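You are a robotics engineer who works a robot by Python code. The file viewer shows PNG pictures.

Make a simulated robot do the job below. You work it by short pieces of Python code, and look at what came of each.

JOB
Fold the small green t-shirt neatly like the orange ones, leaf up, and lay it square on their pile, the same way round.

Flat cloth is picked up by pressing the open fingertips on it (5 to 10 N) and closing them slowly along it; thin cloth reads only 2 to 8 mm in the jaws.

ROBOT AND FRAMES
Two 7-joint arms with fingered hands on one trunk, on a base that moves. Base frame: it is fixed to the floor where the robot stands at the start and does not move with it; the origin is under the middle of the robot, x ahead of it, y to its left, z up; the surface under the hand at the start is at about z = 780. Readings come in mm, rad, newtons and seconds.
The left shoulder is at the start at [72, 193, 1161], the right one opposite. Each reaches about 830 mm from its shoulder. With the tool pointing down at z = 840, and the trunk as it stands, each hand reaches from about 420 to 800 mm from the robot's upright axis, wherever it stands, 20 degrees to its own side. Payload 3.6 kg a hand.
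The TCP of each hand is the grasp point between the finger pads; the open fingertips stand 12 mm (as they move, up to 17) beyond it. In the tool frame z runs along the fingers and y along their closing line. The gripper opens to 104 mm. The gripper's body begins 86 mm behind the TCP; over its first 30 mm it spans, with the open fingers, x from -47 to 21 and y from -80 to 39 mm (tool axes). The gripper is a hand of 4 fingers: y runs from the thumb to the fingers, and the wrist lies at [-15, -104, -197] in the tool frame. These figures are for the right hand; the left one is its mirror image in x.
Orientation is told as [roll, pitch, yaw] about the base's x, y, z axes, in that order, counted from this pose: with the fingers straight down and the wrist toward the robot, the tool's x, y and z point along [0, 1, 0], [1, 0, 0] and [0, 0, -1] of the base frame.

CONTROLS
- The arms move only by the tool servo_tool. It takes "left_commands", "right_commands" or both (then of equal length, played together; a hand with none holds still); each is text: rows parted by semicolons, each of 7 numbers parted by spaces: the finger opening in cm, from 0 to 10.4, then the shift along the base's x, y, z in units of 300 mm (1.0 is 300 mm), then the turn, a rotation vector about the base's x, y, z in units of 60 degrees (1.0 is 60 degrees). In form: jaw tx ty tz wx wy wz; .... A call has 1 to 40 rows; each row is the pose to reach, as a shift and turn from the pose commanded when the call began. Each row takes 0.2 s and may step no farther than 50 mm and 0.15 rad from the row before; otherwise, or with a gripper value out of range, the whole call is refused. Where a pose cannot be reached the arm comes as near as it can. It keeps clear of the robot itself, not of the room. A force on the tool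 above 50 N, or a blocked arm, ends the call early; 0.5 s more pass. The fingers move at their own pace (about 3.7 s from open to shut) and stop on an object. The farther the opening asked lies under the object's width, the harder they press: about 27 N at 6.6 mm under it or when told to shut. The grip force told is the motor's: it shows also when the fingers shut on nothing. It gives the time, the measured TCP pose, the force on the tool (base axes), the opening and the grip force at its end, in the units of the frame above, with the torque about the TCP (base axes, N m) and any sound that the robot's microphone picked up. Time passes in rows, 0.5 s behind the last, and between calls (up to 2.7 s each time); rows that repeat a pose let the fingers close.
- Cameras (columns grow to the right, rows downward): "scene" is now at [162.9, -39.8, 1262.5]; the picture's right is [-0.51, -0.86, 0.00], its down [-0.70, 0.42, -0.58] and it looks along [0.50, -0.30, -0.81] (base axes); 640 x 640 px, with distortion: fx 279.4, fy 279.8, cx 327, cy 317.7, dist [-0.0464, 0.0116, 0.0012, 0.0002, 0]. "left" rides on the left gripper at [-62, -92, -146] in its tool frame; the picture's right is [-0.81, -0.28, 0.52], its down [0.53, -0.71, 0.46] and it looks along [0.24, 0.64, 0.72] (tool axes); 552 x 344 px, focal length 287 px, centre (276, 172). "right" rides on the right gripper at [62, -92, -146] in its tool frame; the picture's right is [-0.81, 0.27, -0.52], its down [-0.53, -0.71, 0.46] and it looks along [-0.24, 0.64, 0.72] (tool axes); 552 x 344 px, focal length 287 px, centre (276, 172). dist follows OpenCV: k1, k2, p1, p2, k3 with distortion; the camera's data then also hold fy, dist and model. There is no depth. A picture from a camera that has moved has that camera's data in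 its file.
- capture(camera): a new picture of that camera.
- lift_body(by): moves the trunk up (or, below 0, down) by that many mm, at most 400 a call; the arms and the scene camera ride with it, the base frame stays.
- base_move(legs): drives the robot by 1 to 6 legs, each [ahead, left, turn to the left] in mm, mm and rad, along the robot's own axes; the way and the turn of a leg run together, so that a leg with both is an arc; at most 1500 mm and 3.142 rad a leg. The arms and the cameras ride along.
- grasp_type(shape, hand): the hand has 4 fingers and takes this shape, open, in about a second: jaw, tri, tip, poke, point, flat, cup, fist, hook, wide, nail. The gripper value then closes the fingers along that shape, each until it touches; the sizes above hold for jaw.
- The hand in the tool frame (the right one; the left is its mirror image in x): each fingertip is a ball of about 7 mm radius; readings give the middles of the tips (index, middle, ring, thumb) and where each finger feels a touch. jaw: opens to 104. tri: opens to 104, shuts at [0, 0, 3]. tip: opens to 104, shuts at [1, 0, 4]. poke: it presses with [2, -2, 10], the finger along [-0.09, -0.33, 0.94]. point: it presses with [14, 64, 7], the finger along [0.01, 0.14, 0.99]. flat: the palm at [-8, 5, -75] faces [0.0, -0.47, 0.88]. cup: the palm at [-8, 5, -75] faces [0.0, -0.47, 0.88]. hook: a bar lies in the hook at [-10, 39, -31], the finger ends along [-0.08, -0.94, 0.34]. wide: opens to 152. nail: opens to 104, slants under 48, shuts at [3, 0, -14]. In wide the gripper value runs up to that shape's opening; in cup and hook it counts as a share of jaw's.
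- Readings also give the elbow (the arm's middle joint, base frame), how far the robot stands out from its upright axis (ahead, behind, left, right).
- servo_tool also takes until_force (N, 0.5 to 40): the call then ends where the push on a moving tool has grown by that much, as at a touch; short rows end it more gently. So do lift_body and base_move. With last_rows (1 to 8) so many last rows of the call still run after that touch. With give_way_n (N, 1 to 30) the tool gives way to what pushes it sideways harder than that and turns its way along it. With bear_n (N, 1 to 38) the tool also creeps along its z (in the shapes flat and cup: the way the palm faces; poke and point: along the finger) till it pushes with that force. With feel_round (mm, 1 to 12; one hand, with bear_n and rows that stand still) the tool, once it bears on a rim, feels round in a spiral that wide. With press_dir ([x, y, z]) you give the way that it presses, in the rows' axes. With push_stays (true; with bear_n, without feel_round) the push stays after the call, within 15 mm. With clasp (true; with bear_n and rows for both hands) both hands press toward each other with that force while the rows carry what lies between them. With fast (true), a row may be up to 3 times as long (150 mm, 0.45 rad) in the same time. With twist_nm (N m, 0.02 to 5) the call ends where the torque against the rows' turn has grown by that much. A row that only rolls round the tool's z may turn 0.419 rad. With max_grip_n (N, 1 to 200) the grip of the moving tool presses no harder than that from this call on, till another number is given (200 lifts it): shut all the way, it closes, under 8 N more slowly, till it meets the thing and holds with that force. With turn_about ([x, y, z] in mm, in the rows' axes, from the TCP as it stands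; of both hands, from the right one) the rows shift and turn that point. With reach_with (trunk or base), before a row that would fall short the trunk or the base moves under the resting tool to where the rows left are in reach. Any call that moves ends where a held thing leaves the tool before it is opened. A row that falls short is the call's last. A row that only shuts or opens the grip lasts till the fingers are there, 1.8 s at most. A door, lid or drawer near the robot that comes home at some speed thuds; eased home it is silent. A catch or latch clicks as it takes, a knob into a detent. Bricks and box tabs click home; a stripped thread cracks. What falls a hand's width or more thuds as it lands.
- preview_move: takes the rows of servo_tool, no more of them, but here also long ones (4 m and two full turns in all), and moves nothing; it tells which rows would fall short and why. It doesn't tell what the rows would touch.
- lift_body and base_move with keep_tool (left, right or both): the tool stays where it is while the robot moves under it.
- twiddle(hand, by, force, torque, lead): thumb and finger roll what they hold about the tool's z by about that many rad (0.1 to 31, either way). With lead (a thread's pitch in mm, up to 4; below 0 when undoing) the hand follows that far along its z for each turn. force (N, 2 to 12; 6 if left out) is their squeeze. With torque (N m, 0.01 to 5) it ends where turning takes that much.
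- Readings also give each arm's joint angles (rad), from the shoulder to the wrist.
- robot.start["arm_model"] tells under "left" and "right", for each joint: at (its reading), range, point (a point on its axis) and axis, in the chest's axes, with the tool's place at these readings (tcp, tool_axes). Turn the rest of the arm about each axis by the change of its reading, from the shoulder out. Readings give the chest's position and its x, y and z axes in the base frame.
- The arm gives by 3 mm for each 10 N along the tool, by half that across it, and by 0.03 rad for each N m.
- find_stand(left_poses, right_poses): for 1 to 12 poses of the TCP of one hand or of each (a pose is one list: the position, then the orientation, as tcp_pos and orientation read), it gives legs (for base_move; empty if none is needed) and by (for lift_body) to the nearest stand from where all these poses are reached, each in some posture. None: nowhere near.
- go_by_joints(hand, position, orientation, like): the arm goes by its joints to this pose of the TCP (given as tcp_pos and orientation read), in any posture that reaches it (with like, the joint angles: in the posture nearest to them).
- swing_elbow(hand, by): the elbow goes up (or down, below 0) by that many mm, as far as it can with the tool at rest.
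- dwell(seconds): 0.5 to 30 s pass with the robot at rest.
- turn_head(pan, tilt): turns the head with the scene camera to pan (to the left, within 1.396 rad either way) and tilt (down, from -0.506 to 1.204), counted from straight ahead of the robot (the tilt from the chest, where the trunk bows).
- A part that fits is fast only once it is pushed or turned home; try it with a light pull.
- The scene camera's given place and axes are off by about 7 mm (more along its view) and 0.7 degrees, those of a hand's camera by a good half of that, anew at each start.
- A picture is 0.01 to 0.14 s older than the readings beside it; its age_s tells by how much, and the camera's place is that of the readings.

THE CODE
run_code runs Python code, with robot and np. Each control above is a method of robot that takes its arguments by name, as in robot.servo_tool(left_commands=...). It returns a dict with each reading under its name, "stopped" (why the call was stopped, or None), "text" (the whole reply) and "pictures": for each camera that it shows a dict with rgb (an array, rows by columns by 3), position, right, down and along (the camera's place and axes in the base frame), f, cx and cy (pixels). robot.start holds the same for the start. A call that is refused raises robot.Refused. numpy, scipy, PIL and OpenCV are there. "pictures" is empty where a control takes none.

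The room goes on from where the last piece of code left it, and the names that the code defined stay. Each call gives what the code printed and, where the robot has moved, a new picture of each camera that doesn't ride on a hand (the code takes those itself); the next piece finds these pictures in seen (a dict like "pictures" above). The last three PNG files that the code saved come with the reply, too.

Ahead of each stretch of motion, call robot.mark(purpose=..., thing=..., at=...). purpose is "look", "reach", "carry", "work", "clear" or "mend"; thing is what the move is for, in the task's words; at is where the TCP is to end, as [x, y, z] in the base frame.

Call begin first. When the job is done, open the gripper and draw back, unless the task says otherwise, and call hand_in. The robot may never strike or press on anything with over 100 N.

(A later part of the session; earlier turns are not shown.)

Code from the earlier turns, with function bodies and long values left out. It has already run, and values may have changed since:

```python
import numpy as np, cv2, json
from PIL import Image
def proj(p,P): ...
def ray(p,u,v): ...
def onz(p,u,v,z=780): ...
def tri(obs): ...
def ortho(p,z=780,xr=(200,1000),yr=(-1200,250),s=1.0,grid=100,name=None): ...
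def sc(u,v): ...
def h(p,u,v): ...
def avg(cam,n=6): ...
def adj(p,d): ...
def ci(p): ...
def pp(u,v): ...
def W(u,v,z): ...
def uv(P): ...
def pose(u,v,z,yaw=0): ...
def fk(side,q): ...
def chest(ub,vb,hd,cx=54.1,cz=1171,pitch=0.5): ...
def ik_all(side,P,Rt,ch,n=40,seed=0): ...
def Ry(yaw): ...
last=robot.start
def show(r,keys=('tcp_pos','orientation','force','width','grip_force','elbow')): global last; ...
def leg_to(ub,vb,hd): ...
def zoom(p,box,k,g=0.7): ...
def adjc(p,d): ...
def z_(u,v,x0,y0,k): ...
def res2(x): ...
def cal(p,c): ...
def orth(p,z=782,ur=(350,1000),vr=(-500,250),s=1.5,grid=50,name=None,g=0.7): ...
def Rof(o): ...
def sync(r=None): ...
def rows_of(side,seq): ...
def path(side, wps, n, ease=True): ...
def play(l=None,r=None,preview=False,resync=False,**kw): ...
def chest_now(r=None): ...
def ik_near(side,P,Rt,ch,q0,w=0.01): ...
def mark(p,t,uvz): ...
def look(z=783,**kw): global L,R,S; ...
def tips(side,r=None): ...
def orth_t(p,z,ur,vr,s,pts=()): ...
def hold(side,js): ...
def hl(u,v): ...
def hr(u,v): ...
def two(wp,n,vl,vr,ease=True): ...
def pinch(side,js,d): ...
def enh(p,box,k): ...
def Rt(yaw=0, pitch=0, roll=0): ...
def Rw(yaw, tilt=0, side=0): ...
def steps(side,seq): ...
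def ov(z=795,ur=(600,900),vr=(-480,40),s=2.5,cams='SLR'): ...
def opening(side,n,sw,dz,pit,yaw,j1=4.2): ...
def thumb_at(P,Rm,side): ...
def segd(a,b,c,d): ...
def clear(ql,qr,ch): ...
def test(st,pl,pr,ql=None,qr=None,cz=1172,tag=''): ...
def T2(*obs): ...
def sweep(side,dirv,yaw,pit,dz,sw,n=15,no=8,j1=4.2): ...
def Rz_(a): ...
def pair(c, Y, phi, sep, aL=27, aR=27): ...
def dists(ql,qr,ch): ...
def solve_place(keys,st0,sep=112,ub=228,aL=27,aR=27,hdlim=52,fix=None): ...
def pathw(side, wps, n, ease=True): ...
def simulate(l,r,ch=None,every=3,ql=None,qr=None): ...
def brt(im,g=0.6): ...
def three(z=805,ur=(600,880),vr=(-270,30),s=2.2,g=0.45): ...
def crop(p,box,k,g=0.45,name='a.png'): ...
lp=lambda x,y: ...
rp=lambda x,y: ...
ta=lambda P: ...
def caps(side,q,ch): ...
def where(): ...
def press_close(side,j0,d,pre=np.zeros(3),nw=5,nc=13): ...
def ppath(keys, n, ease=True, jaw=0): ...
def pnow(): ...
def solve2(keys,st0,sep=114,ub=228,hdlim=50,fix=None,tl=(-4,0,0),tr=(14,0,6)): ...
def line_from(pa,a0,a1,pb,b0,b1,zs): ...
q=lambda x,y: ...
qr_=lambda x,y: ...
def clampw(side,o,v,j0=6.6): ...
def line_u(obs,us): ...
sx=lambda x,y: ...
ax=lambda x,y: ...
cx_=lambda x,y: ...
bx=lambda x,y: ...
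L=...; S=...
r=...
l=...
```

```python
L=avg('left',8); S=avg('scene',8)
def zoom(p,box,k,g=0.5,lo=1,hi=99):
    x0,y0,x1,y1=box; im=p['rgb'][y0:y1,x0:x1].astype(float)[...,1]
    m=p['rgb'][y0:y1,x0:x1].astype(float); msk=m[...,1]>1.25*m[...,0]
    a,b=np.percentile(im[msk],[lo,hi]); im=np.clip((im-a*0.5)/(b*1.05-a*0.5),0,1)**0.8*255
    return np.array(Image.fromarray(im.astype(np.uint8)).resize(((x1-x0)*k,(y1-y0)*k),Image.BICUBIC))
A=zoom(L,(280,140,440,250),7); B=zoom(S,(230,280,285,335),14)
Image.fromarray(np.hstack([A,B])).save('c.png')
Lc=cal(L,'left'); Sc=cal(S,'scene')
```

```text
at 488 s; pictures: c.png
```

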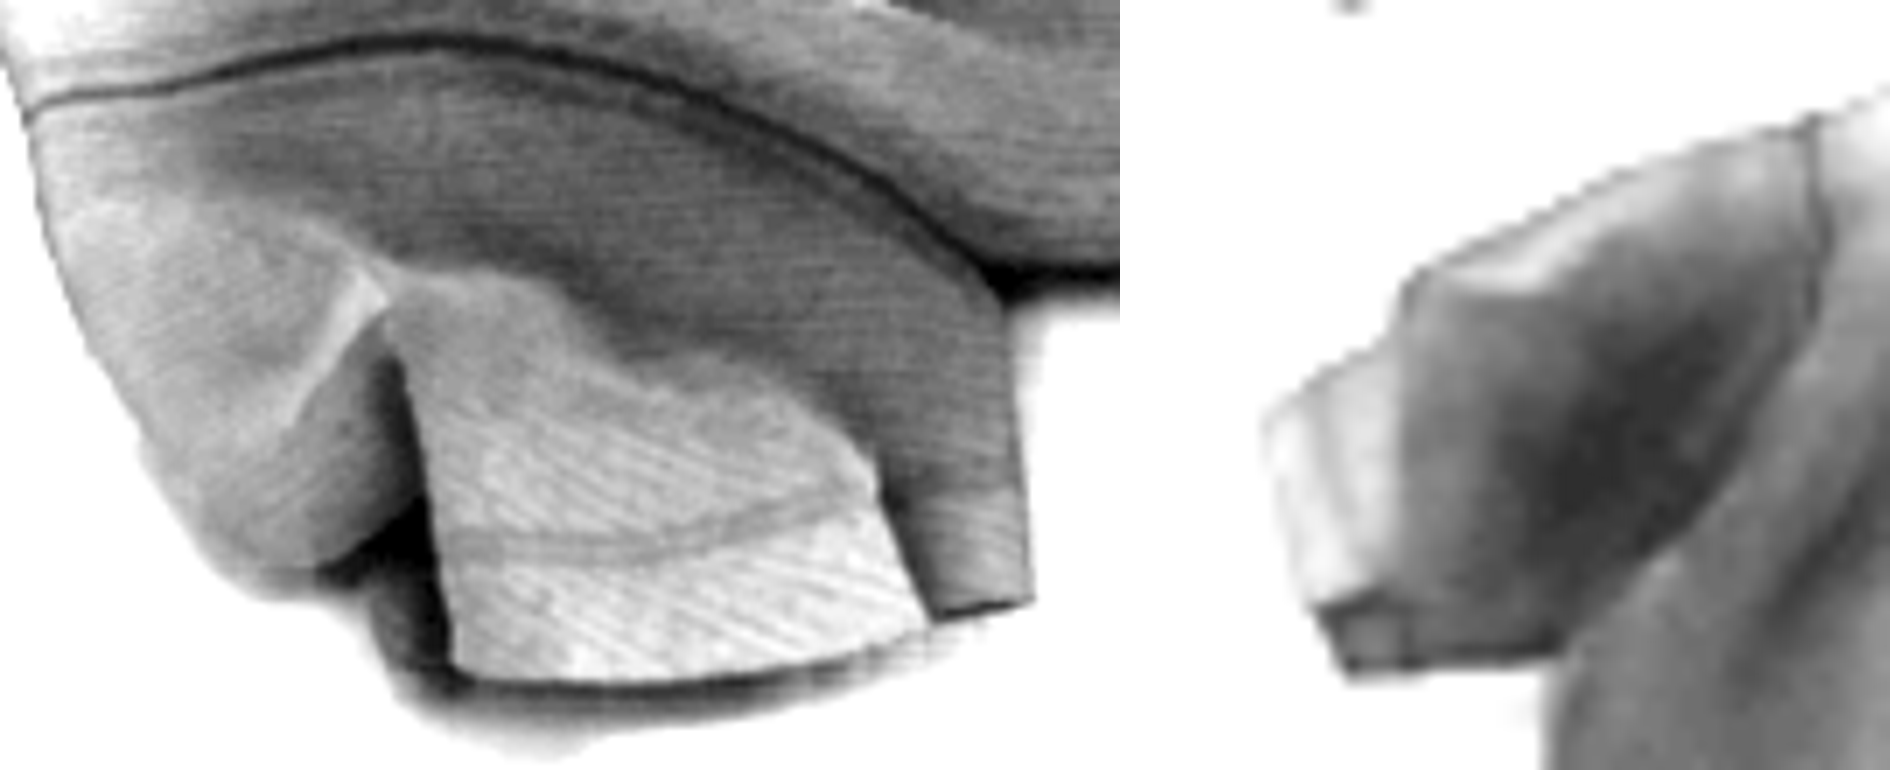

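```python
def lp(x,y): return (Lc,280+x/7-0.5,140+y/7-0.5)
def sp(x,y): return (Sc,230+(x-1120)/14-0.5,280+y/14-0.5)
print('tip',T2(lp(455,680),sp(1262,420)))
print('low',T2(lp(930,622),sp(1312,605)))
print('cuff low corner',T2(lp(1033,600),sp(1345,675)))
print('seam top',T2(lp(30,120),sp(1810,120)))
print('armpit',T2(lp(1005,300),sp(1555,660)))
print('apex',T2(lp(385,280),sp(1540,290)))
orth(Sc,785,(400,980),(-560,40),2,g=0.45,name='o.png')
print(tips('right').round())
```

```text
tip (array([747.4, -51.6, 800.3]), array([2., 2.]))
low (array([705. , -65.6, 797.2]), array([1.5, 1.5]))
cuff low corner (array([697. , -71. , 789.3]), array([1.3, 1.3]))
seam top (array([ 831.2, -132.6,  790.1]), array([0., 0.]))
armpit (array([ 701.1, -104.6,  787.9]), array([1.4, 1.4]))
apex (array([762. , -96.5, 811.6]), array([2.1, 2.1]))
[[ 460. -133.  789.]
 [ 477. -132.  790.]
 [ 493. -137.  794.]
 [ 466. -175.  791.]]
at 488 s; pictures: o.png
```

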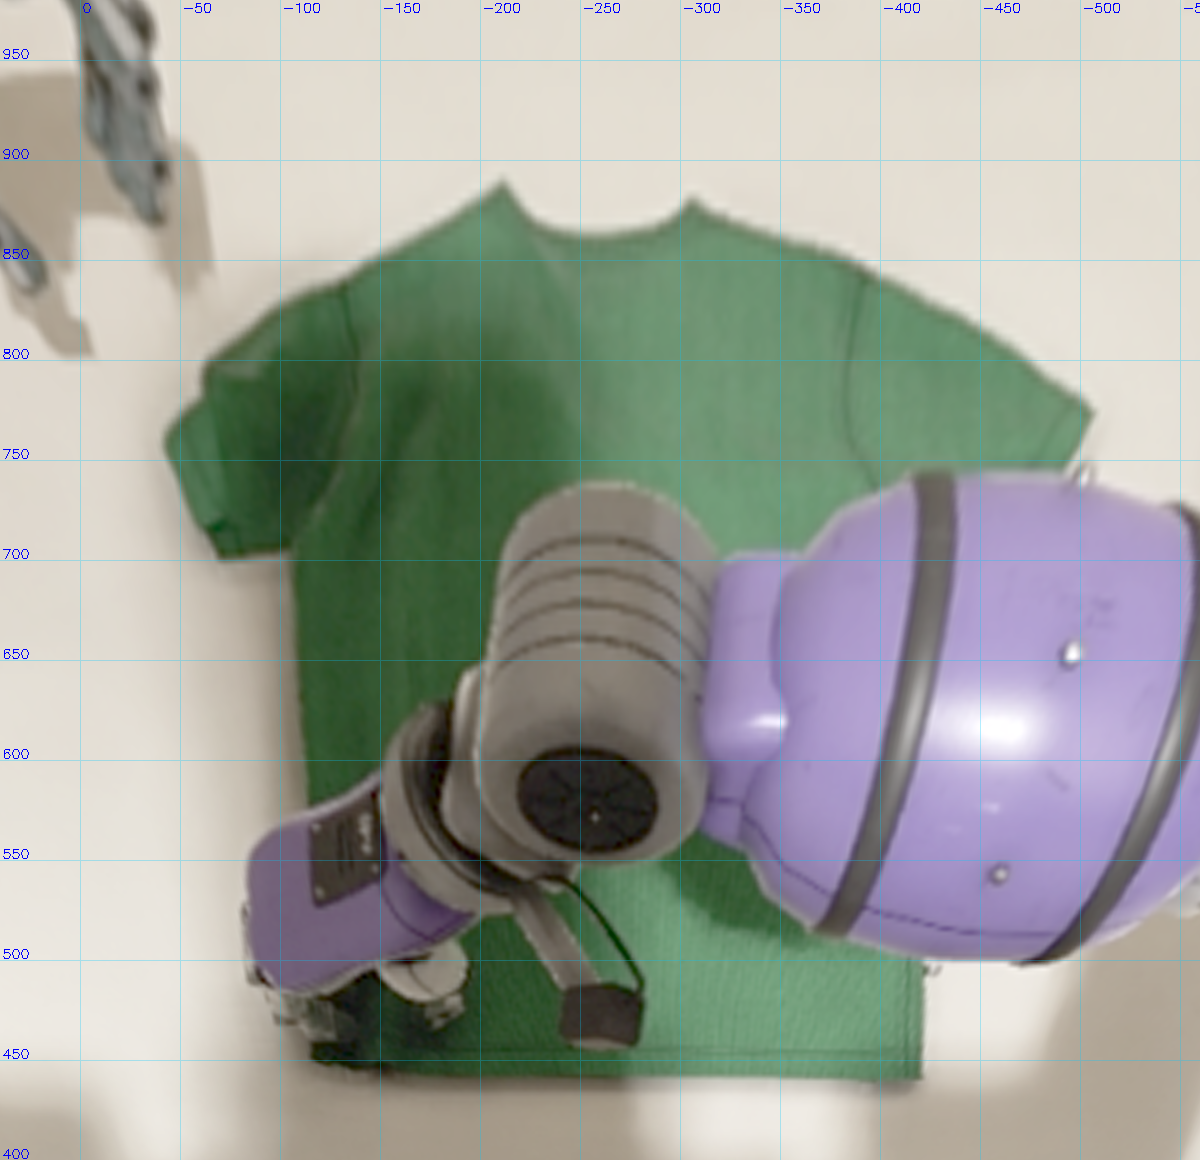

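```python
for xy in [(375,590),(400,690),(440,640),(400,560),(440,720),(320,580),(210,550),(140,450)]:
    _,x,y=lp(*xy); print(xy,uv(onz(Lc,x,y,785)).round(),uv(onz(Lc,x,y,795)).round())
def thumb_pose(side,uvz,ypr,j):
    Rm=Rt(*ypr); t=np.array([0,-(7.7+j*5),3.0]); return tuple(uv(W(*uvz)-Rm@t))
print(np.round(thumb_pose('left',(760,-62,790),(-65,22,0),4.2)))
```

```text
(375, 590) [767. -67. 785.] [762. -64. 795.]
(400, 690) [762. -55. 785.] [757. -53. 795.]
(440, 640) [758. -61. 785.] [754. -59. 795.]
(400, 560) [764. -71. 785.] [760. -67. 795.]
(440, 720) [756. -52. 785.] [752. -50. 795.]
(320, 580) [774. -67. 785.] [769. -64. 795.]
(210, 550) [790. -70. 785.] [784. -67. 795.]
(140, 450) [803. -83. 785.] [797. -79. 795.]
[771. -85. 804.]
at 488 s; pictures: none, as the robot has not moved
```

```python
tp=lambda uvz,ypr,j=4.2: (thumb_pose('left',uvz,ypr,j),ypr,j)
l=pathw('left',[(0,(0,0,0),(-55,0,0),4.2),(0.32,*tp((760,-44,818),(-62,22,0))),(0.47,*tp((760,-61,794),(-62,24,0))),(0.55,*tp((760,-62,789),(-62,24,0))),(0.62,*tp((761,-60,789),(-62,24,0))),(1,*tp((769,-20,789),(-60,16,0)))],18,ease=False)
print(steps('left',l)); simulate(l,hold('right',[4.2]*18),every=4)
mark('mend','left sleeve of the green t-shirt',uv(l[-1][0]))
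play(l,None); look(); three(786,(660,900),(-200,60),2.4)
Image.fromarray(zoom(L,(230,120,440,300),6)).save('c.png'); print(tips('left').round())
```

```text
(np.float64(11.933837934748565), 0.10408220689876328)
0 0.0 [ 1.7  0.6 -1.3  0.8  1.9 -1.  -1. ] 0.0 [ 1.5  0.4 -1.5  1.9  1.1 -1.  -0.2] arm-arm 216 fore/palm vl 152 vr -597 umax 828 zmin 898
4 0.0 [ 1.6  0.6 -1.1  0.7  2.2 -1.  -1.4] 0.0 [ 1.5  0.4 -1.5  1.9  1.1 -1.  -0.2] arm-arm 192 fore/palm vl 147 vr -597 umax 824 zmin 898
8 0.0 [ 1.5  0.5 -1.   0.7  2.2 -1.  -1.5] 0.0 [ 1.5  0.4 -1.5  1.9  1.1 -1.  -0.2] arm-arm 163 fore/palm vl 133 vr -597 umax 823 zmin 869
12 0.0 [ 1.5  0.5 -1.   0.6  2.2 -1.  -1.6] 0.0 [ 1.5  0.4 -1.5  1.9  1.1 -1.  -0.2] arm-arm 162 fore/palm vl 139 vr -597 umax 826 zmin 868
16 0.0 [ 1.6  0.5 -1.1  0.5  2.2 -1.  -1.5] 0.0 [ 1.5  0.4 -1.5  1.9  1.1 -1.  -0.2] arm-arm 166 fore/palm vl 150 vr -597 umax 833 zmin 876
17 0.0 [ 1.6  0.4 -1.1  0.4  2.1 -1.1 -1.5] 0.0 [ 1.5  0.4 -1.5  1.9  1.1 -1.  -0.2] arm-arm 165 fore/palm vl 153 vr -597 umax 835 zmin 880
t 491.7 stopped None
left uvz [782.4 -44.3 801.2] ori [-0.002, -0.277, -1.286] F [-1.1, -1.6, 5.0] w 42.9 g 0.1 elb [ 446.   49. 1049.] q [1.621, 0.452, -1.108, 0.408, 2.15, -1.058, -1.52]
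right uvz [ 466.3 -154.   793.4] ori [-0.002, -0.005, 1.367] F [0.3, 1.4, 4.4] w 28.4 g 0.5 elb [ 426. -542. 1000.] q [1.485, 0.393, -1.489, 1.874, 1.133, -0.948, -0.197]
robot x, y, heading [39.8, -273.9, -0.247]; stands out [730.0, 260.0, 430.0, 340.0]; chest position [92.1, -286.0, 1172.7]; 
[[791. -72. 806.]
 [805. -63. 805.]
 [820. -55. 807.]
 [769. -21. 790.]]
at 492 s; pictures: scene, a.png, h.png, c.png
```

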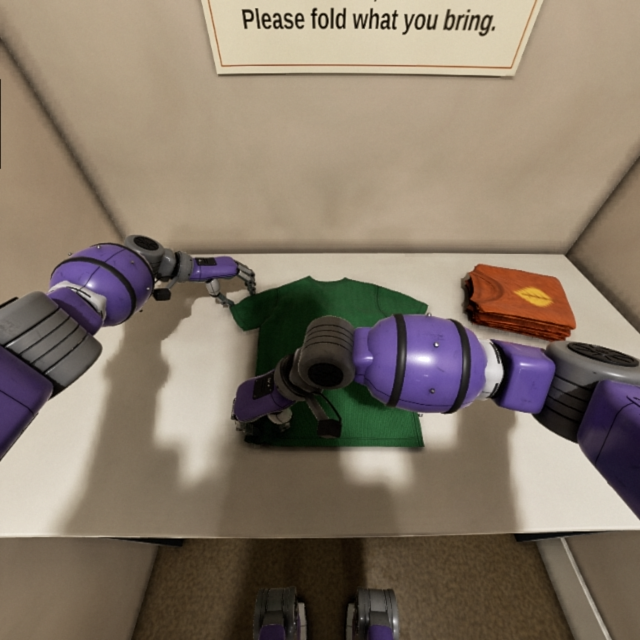

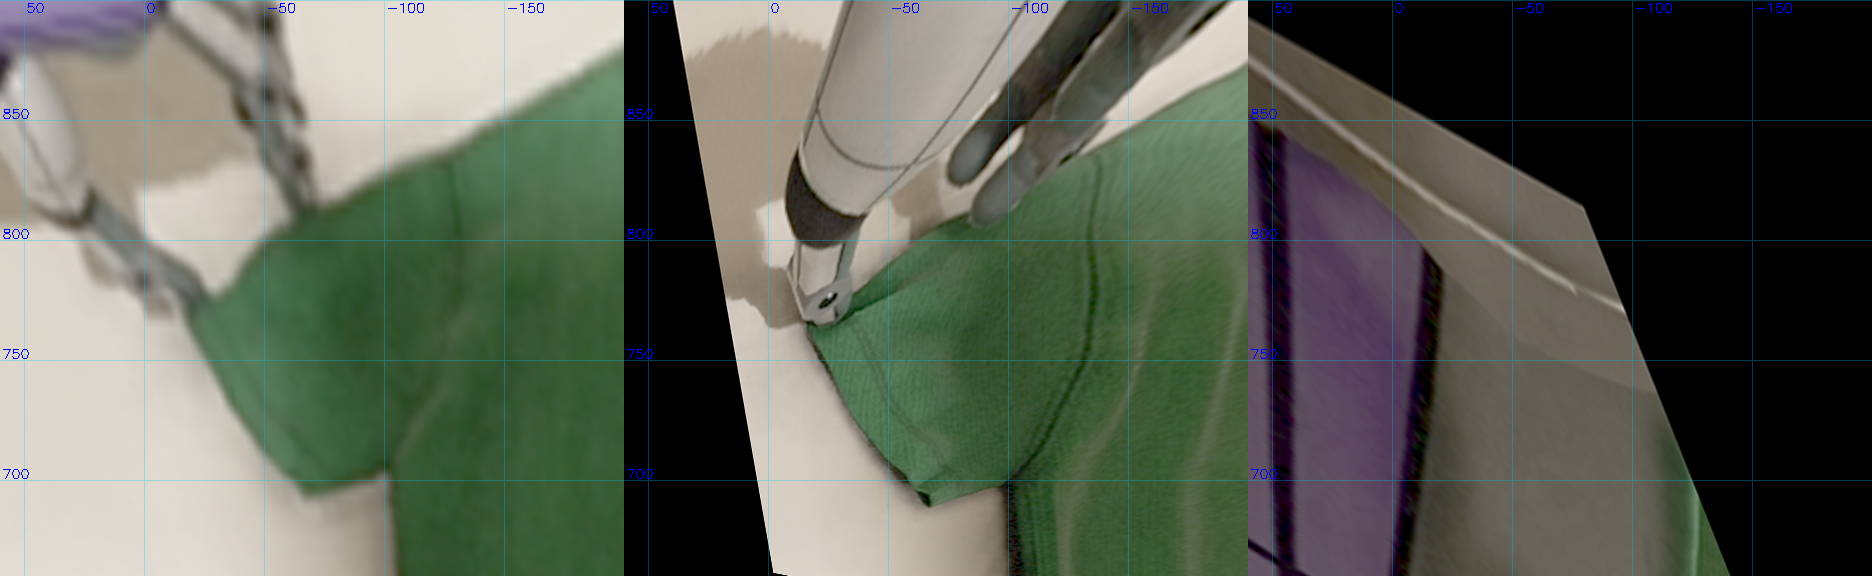

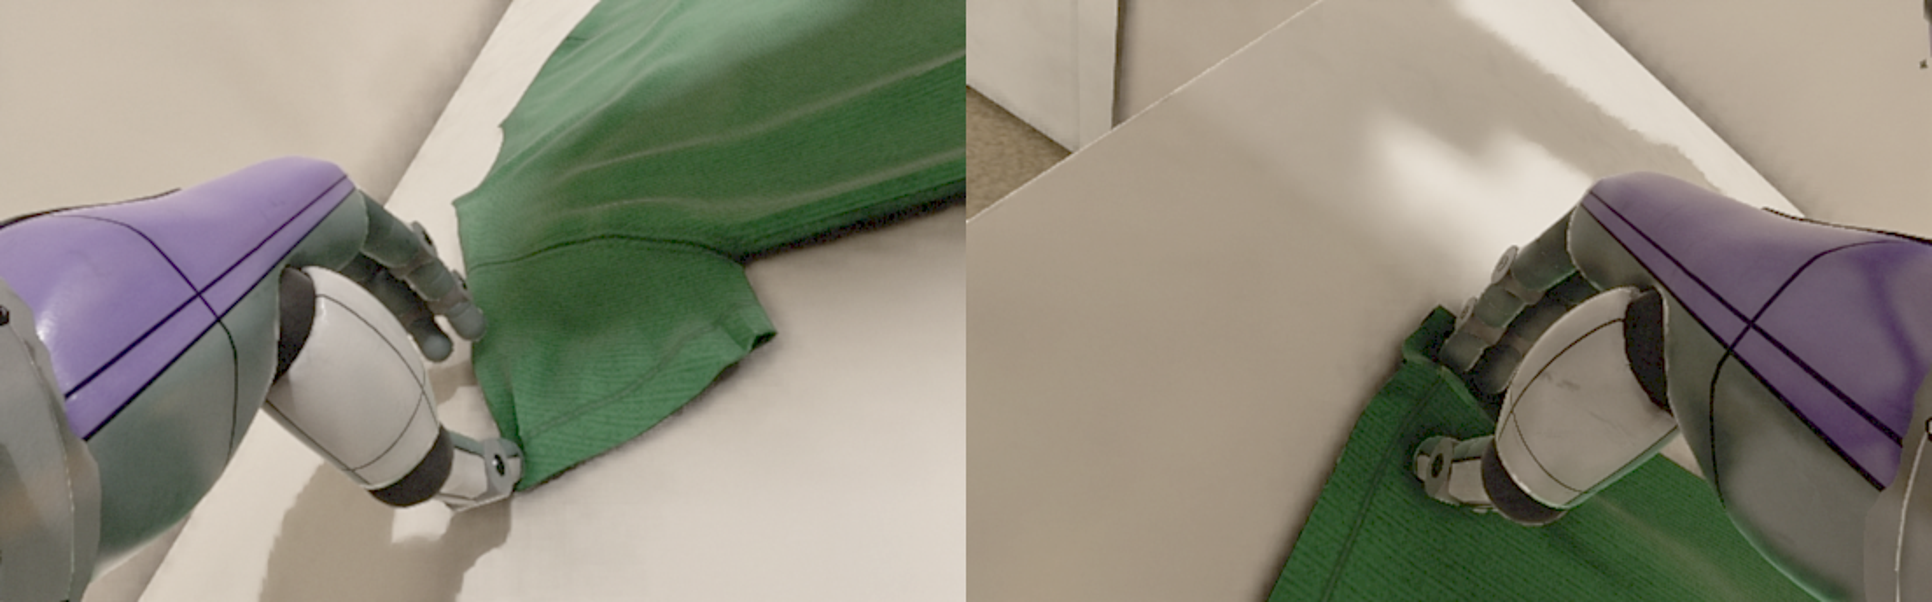

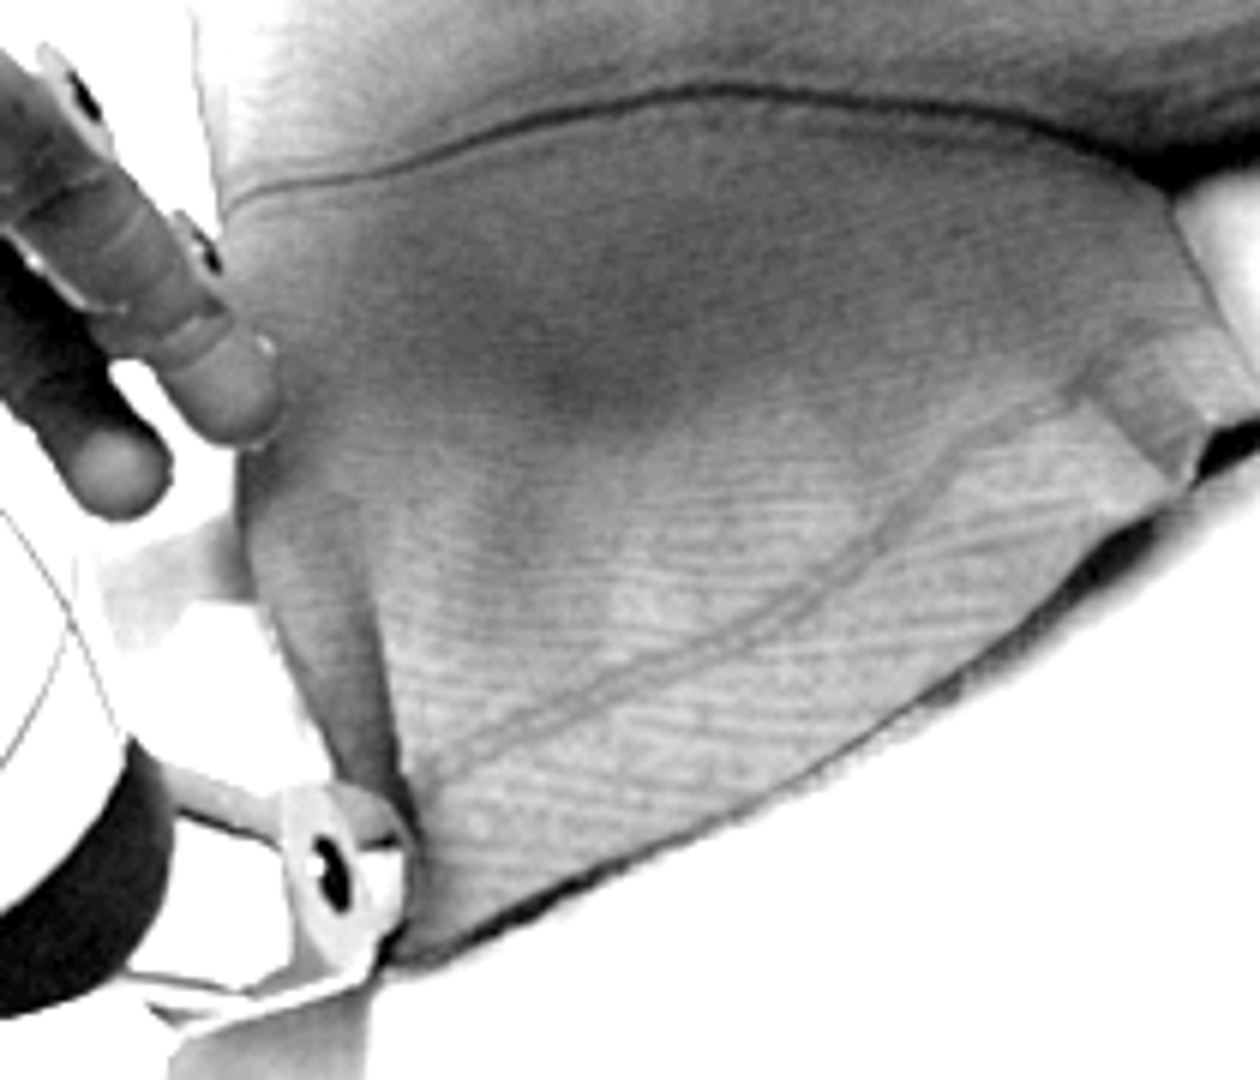

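```python
R=avg('right',6)
A=orth(cal(R,'right'),786,(410,560),(-230,-70),5,grid=10,g=0.45); B=orth(cal(S,'scene'),786,(410,560),(-230,-70),5,grid=10,g=0.45)
Image.fromarray(np.hstack([A,B])).save('a.png')
Image.fromarray(zoom(R,(200,150,350,280),8)).save('c.png')
ql=np.array(last['left_joint angles']); qr=np.array(last['right_joint angles'])
st=(104,-256,0)
test(st,((771,-54,793),Rt(-59,0,0)),((463,-150,793),Rt(92,0,0)),ql,qr)
test(st,((778,-165,880),Rt(-90,-15,22)),((461,-190,850),Rt(92,20,0)),ql,qr)
for p in(-20,-30,-40):
  for y in (-110,-120): test(st,((780,-255,825),Rt(y,p,0)),((463,-225,815),Rt(92,45,0)),ql,qr,tag=f'{y} {p}')
```

```text
(104, -256, 0) L 0.0 [ 1.7  0.5 -1.3  0.6  1.9 -1.  -1.1] [ 450.   51. 1063.] R 0.0 [ 1.5  0.4 -1.5  1.9  1.1 -1.  -0.2] [ 427. -538.  998.] arm-arm 166 fore/palm vl 106 vr -593 umax 824 zmin 898
 (104, -256, 0) L 0.0 [ 1.9  0.4 -1.4  1.   1.6 -1.  -1.2] [ 469.   33. 1108.] R 0.0 [ 1.4  0.7 -1.3  2.1  1.4 -0.7 -0.5] [ 379. -625. 1002.] arm-arm 176 fore/palm vl 88 vr -680 umax 819 zmin 922
-110 -20 (104, -256, 0) L 0.392 [ 1.9 -0.2 -1.6  0.2  1.8 -1.3 -1.6] [ 473. -143. 1105.] R 0.0 [ 0.7  0.6 -0.6  1.8  2.  -0.9 -1.4] [ 249. -604.  900.] arm-arm 158 fore/fing vl -15 vr -659 umax 803 zmin 825
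-120 -20 (104, -256, 0) L 0.424 [ 1.9 -0.2 -1.6  0.2  1.8 -1.3 -1.8] [ 473. -145. 1105.] R 0.0 [ 0.7  0.6 -0.6  1.8  2.  -0.9 -1.4] [ 249. -604.  900.] arm-arm 158 fore/fing vl -15 vr -659 umax 802 zmin 825
-110 -30 (104, -256, 0) L 0.375 [ 1.9 -0.2 -1.6  0.2  1.6 -1.2 -1.5] [ 468. -160. 1105.] R 0.0 [ 0.7  0.6 -0.6  1.8  2.  -0.9 -1.4] [ 249. -604.  900.] arm-arm 149 fore/palm vl -15 vr -659 umax 793 zmin 825
-120 -30 (104, -256, 0) L 0.364 [ 1.9 -0.2 -1.6  0.2  1.6 -1.3 -1.7] [ 468. -161. 1105.] R 0.0 [ 0.7  0.6 -0.6  1.8  2.  -0.9 -1.4] [ 249. -604.  900.] arm-arm 149 fore/palm vl -15 vr -659 umax 793 zmin 825
-110 -40 (104, -256, 0) L 0.381 [ 1.9 -0.3 -1.7  0.2  1.5 -1.2 -1.4] [ 462. -177. 1103.] R 0.0 [ 0.7  0.6 -0.6  1.8  2.  -0.9 -1.4] [ 249. -604.  900.] arm-arm 137 fore/palm vl -15 vr -659 umax 792 zmin 825
-120 -40 (104, -256, 0) L 0.328 [ 1.9 -0.3 -1.7  0.2  1.5 -1.3 -1.6] [ 461. -178. 1102.] R 0.0 [ 0.7  0.6 -0.6  1.8  2.  -0.9 -1.4] [ 249. -604.  900.] arm-arm 135 fore/palm vl -15 vr -659 umax 792 zmin 825
at 492 s; pictures: a.png, c.png
```

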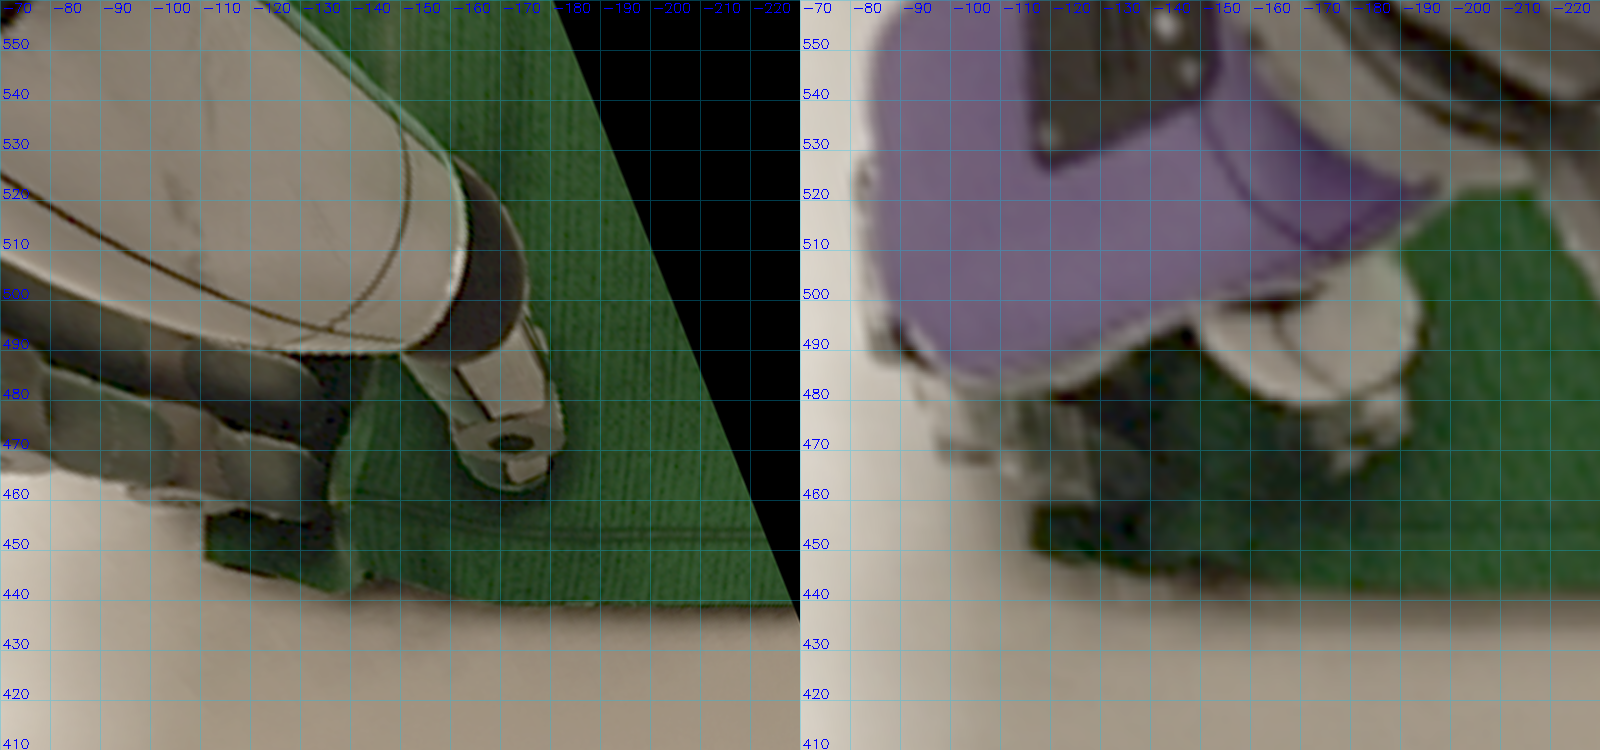

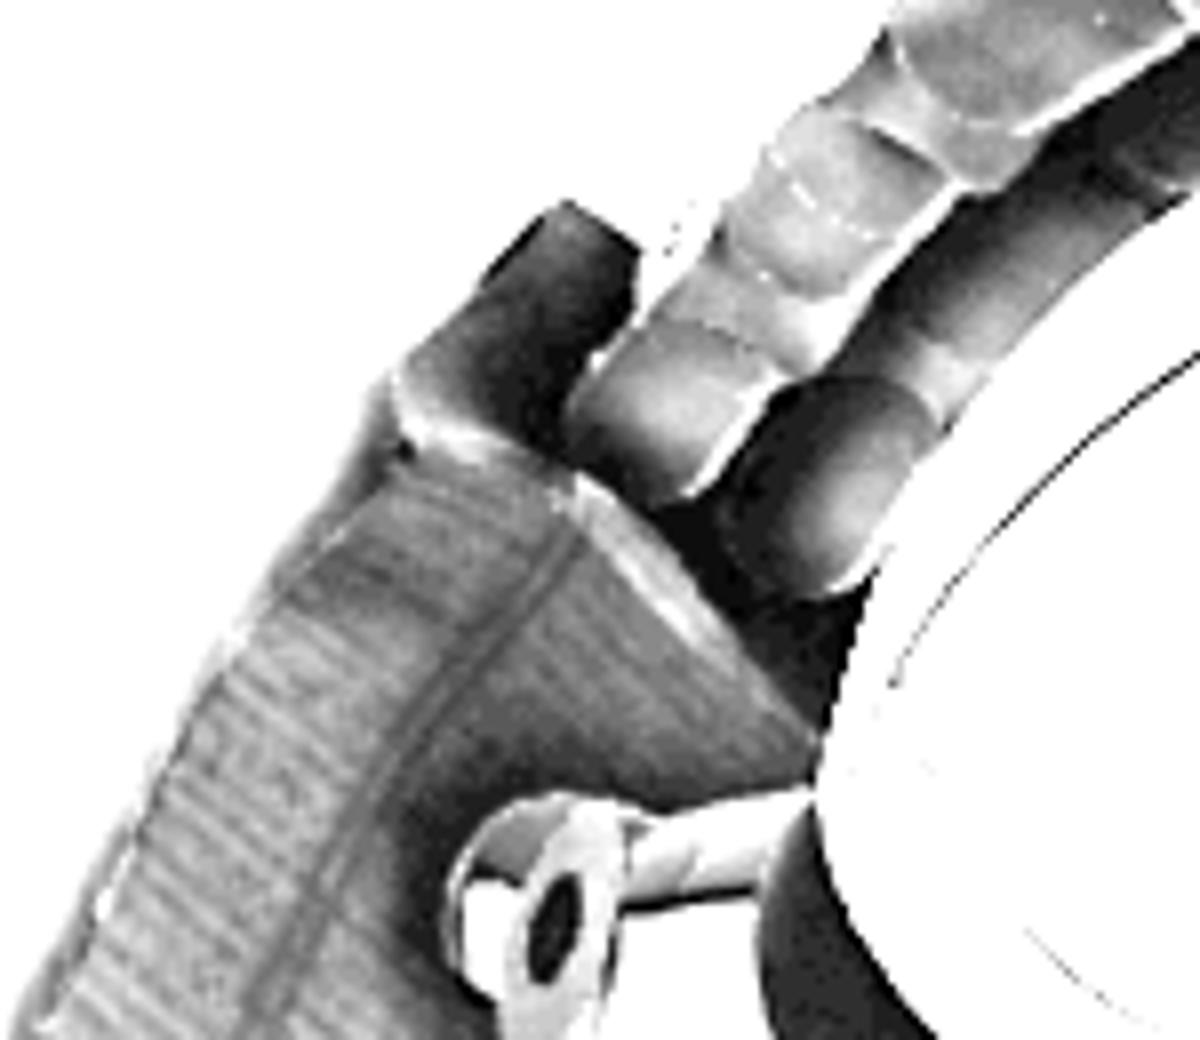

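```python
for st in [(104,-256,0),(150,-256,0),(170,-259,0)]:
  a,b=test(st,((771,-54,793),Rt(-59,0,0)),((461,-131,793),Rt(90,0,0)),ql,qr,tag='start')
  a,b=test(st,((778,-165,880),Rt(-90,-15,22)),((461,-170,845),Rt(90,20,0)),a,b,tag='mid')
  for ro in(0,12,22):
    test(st,((780,-255,825),Rt(-116,-32,ro)),((463,-215,815),Rt(90,45,0)),a,b,tag=f'end {ro}')
```

```text
start (104, -256, 0) L 0.0 [ 1.7  0.5 -1.3  0.6  1.9 -1.  -1.1] [ 450.   51. 1063.] R 0.0 [ 1.5  0.3 -1.5  1.9  1.1 -1.  -0.1] [ 429. -521.  993.] arm-arm 153 fore/palm vl 106 vr -576 umax 824 zmin 898
mid (104, -256, 0) L 0.0 [ 1.9  0.4 -1.5  1.   1.6 -1.  -1.2] [ 470.   34. 1114.] R 0.0 [ 1.4  0.6 -1.4  2.   1.3 -0.7 -0.4] [ 386. -611.  996.] arm-arm 170 fore/palm vl 89 vr -666 umax 819 zmin 917
end 0 (104, -256, 0) L 0.363 [ 1.9 -0.2 -1.6  0.2  1.6 -1.3 -1.6] [ 467. -164. 1105.] R 0.0 [ 0.7  0.6 -0.8  1.8  2.  -0.8 -1.5] [ 258. -615.  910.] arm-arm 144 fore/palm vl -15 vr -670 umax 790 zmin 825
end 12 (104, -256, 0) L 0.095 [ 1.9 -0.2 -1.5  0.2  1.6 -1.2 -1.7] [ 467. -162. 1102.] R 0.0 [ 0.7  0.6 -0.8  1.8  2.  -0.8 -1.5] [ 258. -615.  910.] arm-arm 142 fore/palm vl -15 vr -670 umax 805 zmin 825
end 22 (104, -256, 0) L 0.0 [ 1.9  0.  -1.6  0.7  1.5 -1.1 -1.6] [ 481.  -87. 1096.] R 0.0 [ 0.7  0.6 -0.8  1.8  2.  -0.8 -1.5] [ 258. -615.  910.] arm-arm 158 fore/fing vl -15 vr -670 umax 810 zmin 825
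start (150, -256, 0) L 0.0 [ 1.6  0.7 -1.3  1.1  1.8 -0.9 -0.9] [ 458.  114. 1059.] R 0.0 [ 1.4  0.3 -1.5  2.   0.9 -1.   0. ] [ 463. -524.  977.] arm-arm 184 cam/palm vl 169 vr -579 umax 824 zmin 898
mid (150, -256, 0) L 0.0 [ 1.9  0.5 -1.5  1.4  1.5 -1.  -1. ] [ 498.   74. 1109.] R 0.0 [ 1.3  0.7 -1.4  2.2  1.1 -0.7 -0.2] [ 422. -620.  992.] arm-arm 175 cam/palm vl 129 vr -675 umax 819 zmin 917
end 0 (150, -256, 0) L 0.076 [ 1.9 -0.3 -1.5  0.2  1.5 -1.4 -1.6] [ 510. -171. 1103.] R 0.0 [ 0.6  0.7 -0.7  2.   1.9 -0.8 -1.4] [ 271. -628.  910.] arm-arm 152 fore/palm vl -15 vr -683 umax 831 zmin 825
end 12 (150, -256, 0) L 0.0 [ 1.9  0.  -1.6  0.8  1.5 -1.2 -1.4] [ 528.  -78. 1097.] R 0.0 [ 0.6  0.7 -0.7  2.   1.9 -0.8 -1.4] [ 271. -628.  910.] arm-arm 178 fore/fing vl -15 vr -683 umax 811 zmin 825
end 22 (150, -256, 0) L 0.0 [ 1.9  0.2 -1.6  1.1  1.4 -1.1 -1.3] [ 526.  -32. 1095.] R 0.0 [ 0.6  0.7 -0.7  2.   1.9 -0.8 -1.4] [ 271. -628.  910.] arm-arm 181 fore/fing vl 23 vr -683 umax 810 zmin 825
start (170, -259, 0) L 0.0 [ 1.6  0.8 -1.3  1.2  1.8 -0.9 -0.8] [ 463.  130. 1059.] R 0.0 [ 1.4  0.3 -1.5  2.   0.8 -1.1  0.1] [ 477. -524.  969.] arm-arm 184 cam/palm vl 185 vr -579 umax 824 zmin 898
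mid (170, -259, 0) L 0.0 [ 1.9  0.6 -1.5  1.5  1.4 -1.  -0.9] [ 509.   87. 1106.] R 0.0 [ 1.3  0.7 -1.4  2.3  1.  -0.7 -0.1] [ 437. -622.  986.] arm-arm 175 cam/palm vl 142 vr -677 umax 819 zmin 917
end 0 (170, -259, 0) L 0.0 [ 1.9 -0.1 -1.5  0.5  1.5 -1.4 -1.4] [ 542. -129. 1097.] R 0.0 [ 0.6  0.7 -0.7  2.   1.9 -0.7 -1.4] [ 276. -634.  910.] arm-arm 170 fore/fing vl -18 vr -689 umax 841 zmin 825
end 12 (170, -259, 0) L 0.0 [ 1.9  0.1 -1.6  1.   1.4 -1.2 -1.3] [ 548.  -56. 1095.] R 0.0 [ 0.6  0.7 -0.7  2.   1.9 -0.7 -1.4] [ 276. -634.  910.] arm-arm 190 fore/fing vl -1 vr -689 umax 811 zmin 825
end 22 (170, -259, 0) L 0.0 [ 1.8  0.3 -1.6  1.2  1.3 -1.1 -1.2] [ 543.  -17. 1093.] R 0.0 [ 0.6  0.7 -0.7  2.   1.9 -0.7 -1.4] [ 276. -634.  910.] arm-arm 183 palm/palm vl 38 vr -689 umax 810 zmin 825
at 492 s; pictures: none, as the robot has not moved
```

```python
l=pathw('left',[(0,(0,0,0),(-60,16,0),4.2),(0.45,(781,-45,811),(-60,10,0),4.2),(1,(770,-53,813),(-60,0,0),4.2)],7,ease=False)
r=pathw('right',[(0,(0,0,0),(92,0,0),4.2),(0.3,(466,-152,797),(92,0,0),4.2),(0.55,(465,-148,808),(91,0,0),4.2),(1,(461,-131,811),(90,0,0),4.2)],7,ease=False)
mark('reach','left cuff and hem corner of the green t-shirt',(770,-53,813))
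play(l,r)
res=robot.base_move(legs=[leg_to(155,-258,0)],keep_tool='both'); show(res); sync(res); where()
look()
A=orth(cal(R,'right'),786,(410,560),(-210,-60),4,grid=10,g=0.45); B=orth(cal(L,'left'),786,(680,830),(-140,10),4,grid=10,g=0.45)
Image.fromarray(np.hstack([A,B])).save('a.png'); print(tips('left').round(),tips('right').round())
```

```text
t 493.4 stopped None
left uvz [769.8 -52.4 811.7] ori [0.003, -0.002, -1.285] F [-1.2, -0.5, 0.3] w 42.9 g 0.0 elb [ 447.   66. 1071.] q [1.714, 0.518, -1.325, 0.702, 1.897, -1.005, -1.091]
right uvz [ 460.9 -131.1  808.7] ori [0.002, 0.0, 1.332] F [-0.2, 0.0, -0.2] w 41.8 g 0.0 elb [ 433. -521. 1001.] q [1.497, 0.325, -1.475, 1.883, 1.079, -0.998, -0.082]
robot x, y, heading [39.8, -273.9, -0.247]; stands out [730.0, 260.0, 410.0, 320.0]; chest position [92.7, -285.8, 1172.7]; 
t 495.2 stopped None
left uvz [768.1 -53.4 812.8] ori [0.002, 0.0, -1.29] F [-0.8, -0.3, -0.4] w 42.9 g 0.1 elb [ 459.  126. 1077.] q [1.693, 0.742, -1.422, 1.133, 1.859, -0.881, -0.88]
right uvz [ 459.1 -131.1  808.6] ori [-0.002, 0.0, 1.328] F [-0.2, 0.7, -0.4] w 41.8 g 0.0 elb [ 472. -524.  985.] q [1.435, 0.335, -1.504, 2.04, 0.916, -1.054, 0.084]
robot x, y, heading [89.6, -284.2, -0.246]; stands out [680.0, 260.0, 450.0, 320.0]; chest position [139.5, -298.7, 1173.4]; 
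base [ 155. -254.    0.] -0.2
[[777. -81. 809.]
 [791. -72. 809.]
 [806. -65. 811.]
 [753. -27. 809.]] [[ 453. -103.  804.]
 [ 470. -103.  805.]
 [ 486. -103.  808.]
 [ 459. -160.  806.]]
at 495 s; pictures: scene, h.png, s.png, a.png
```

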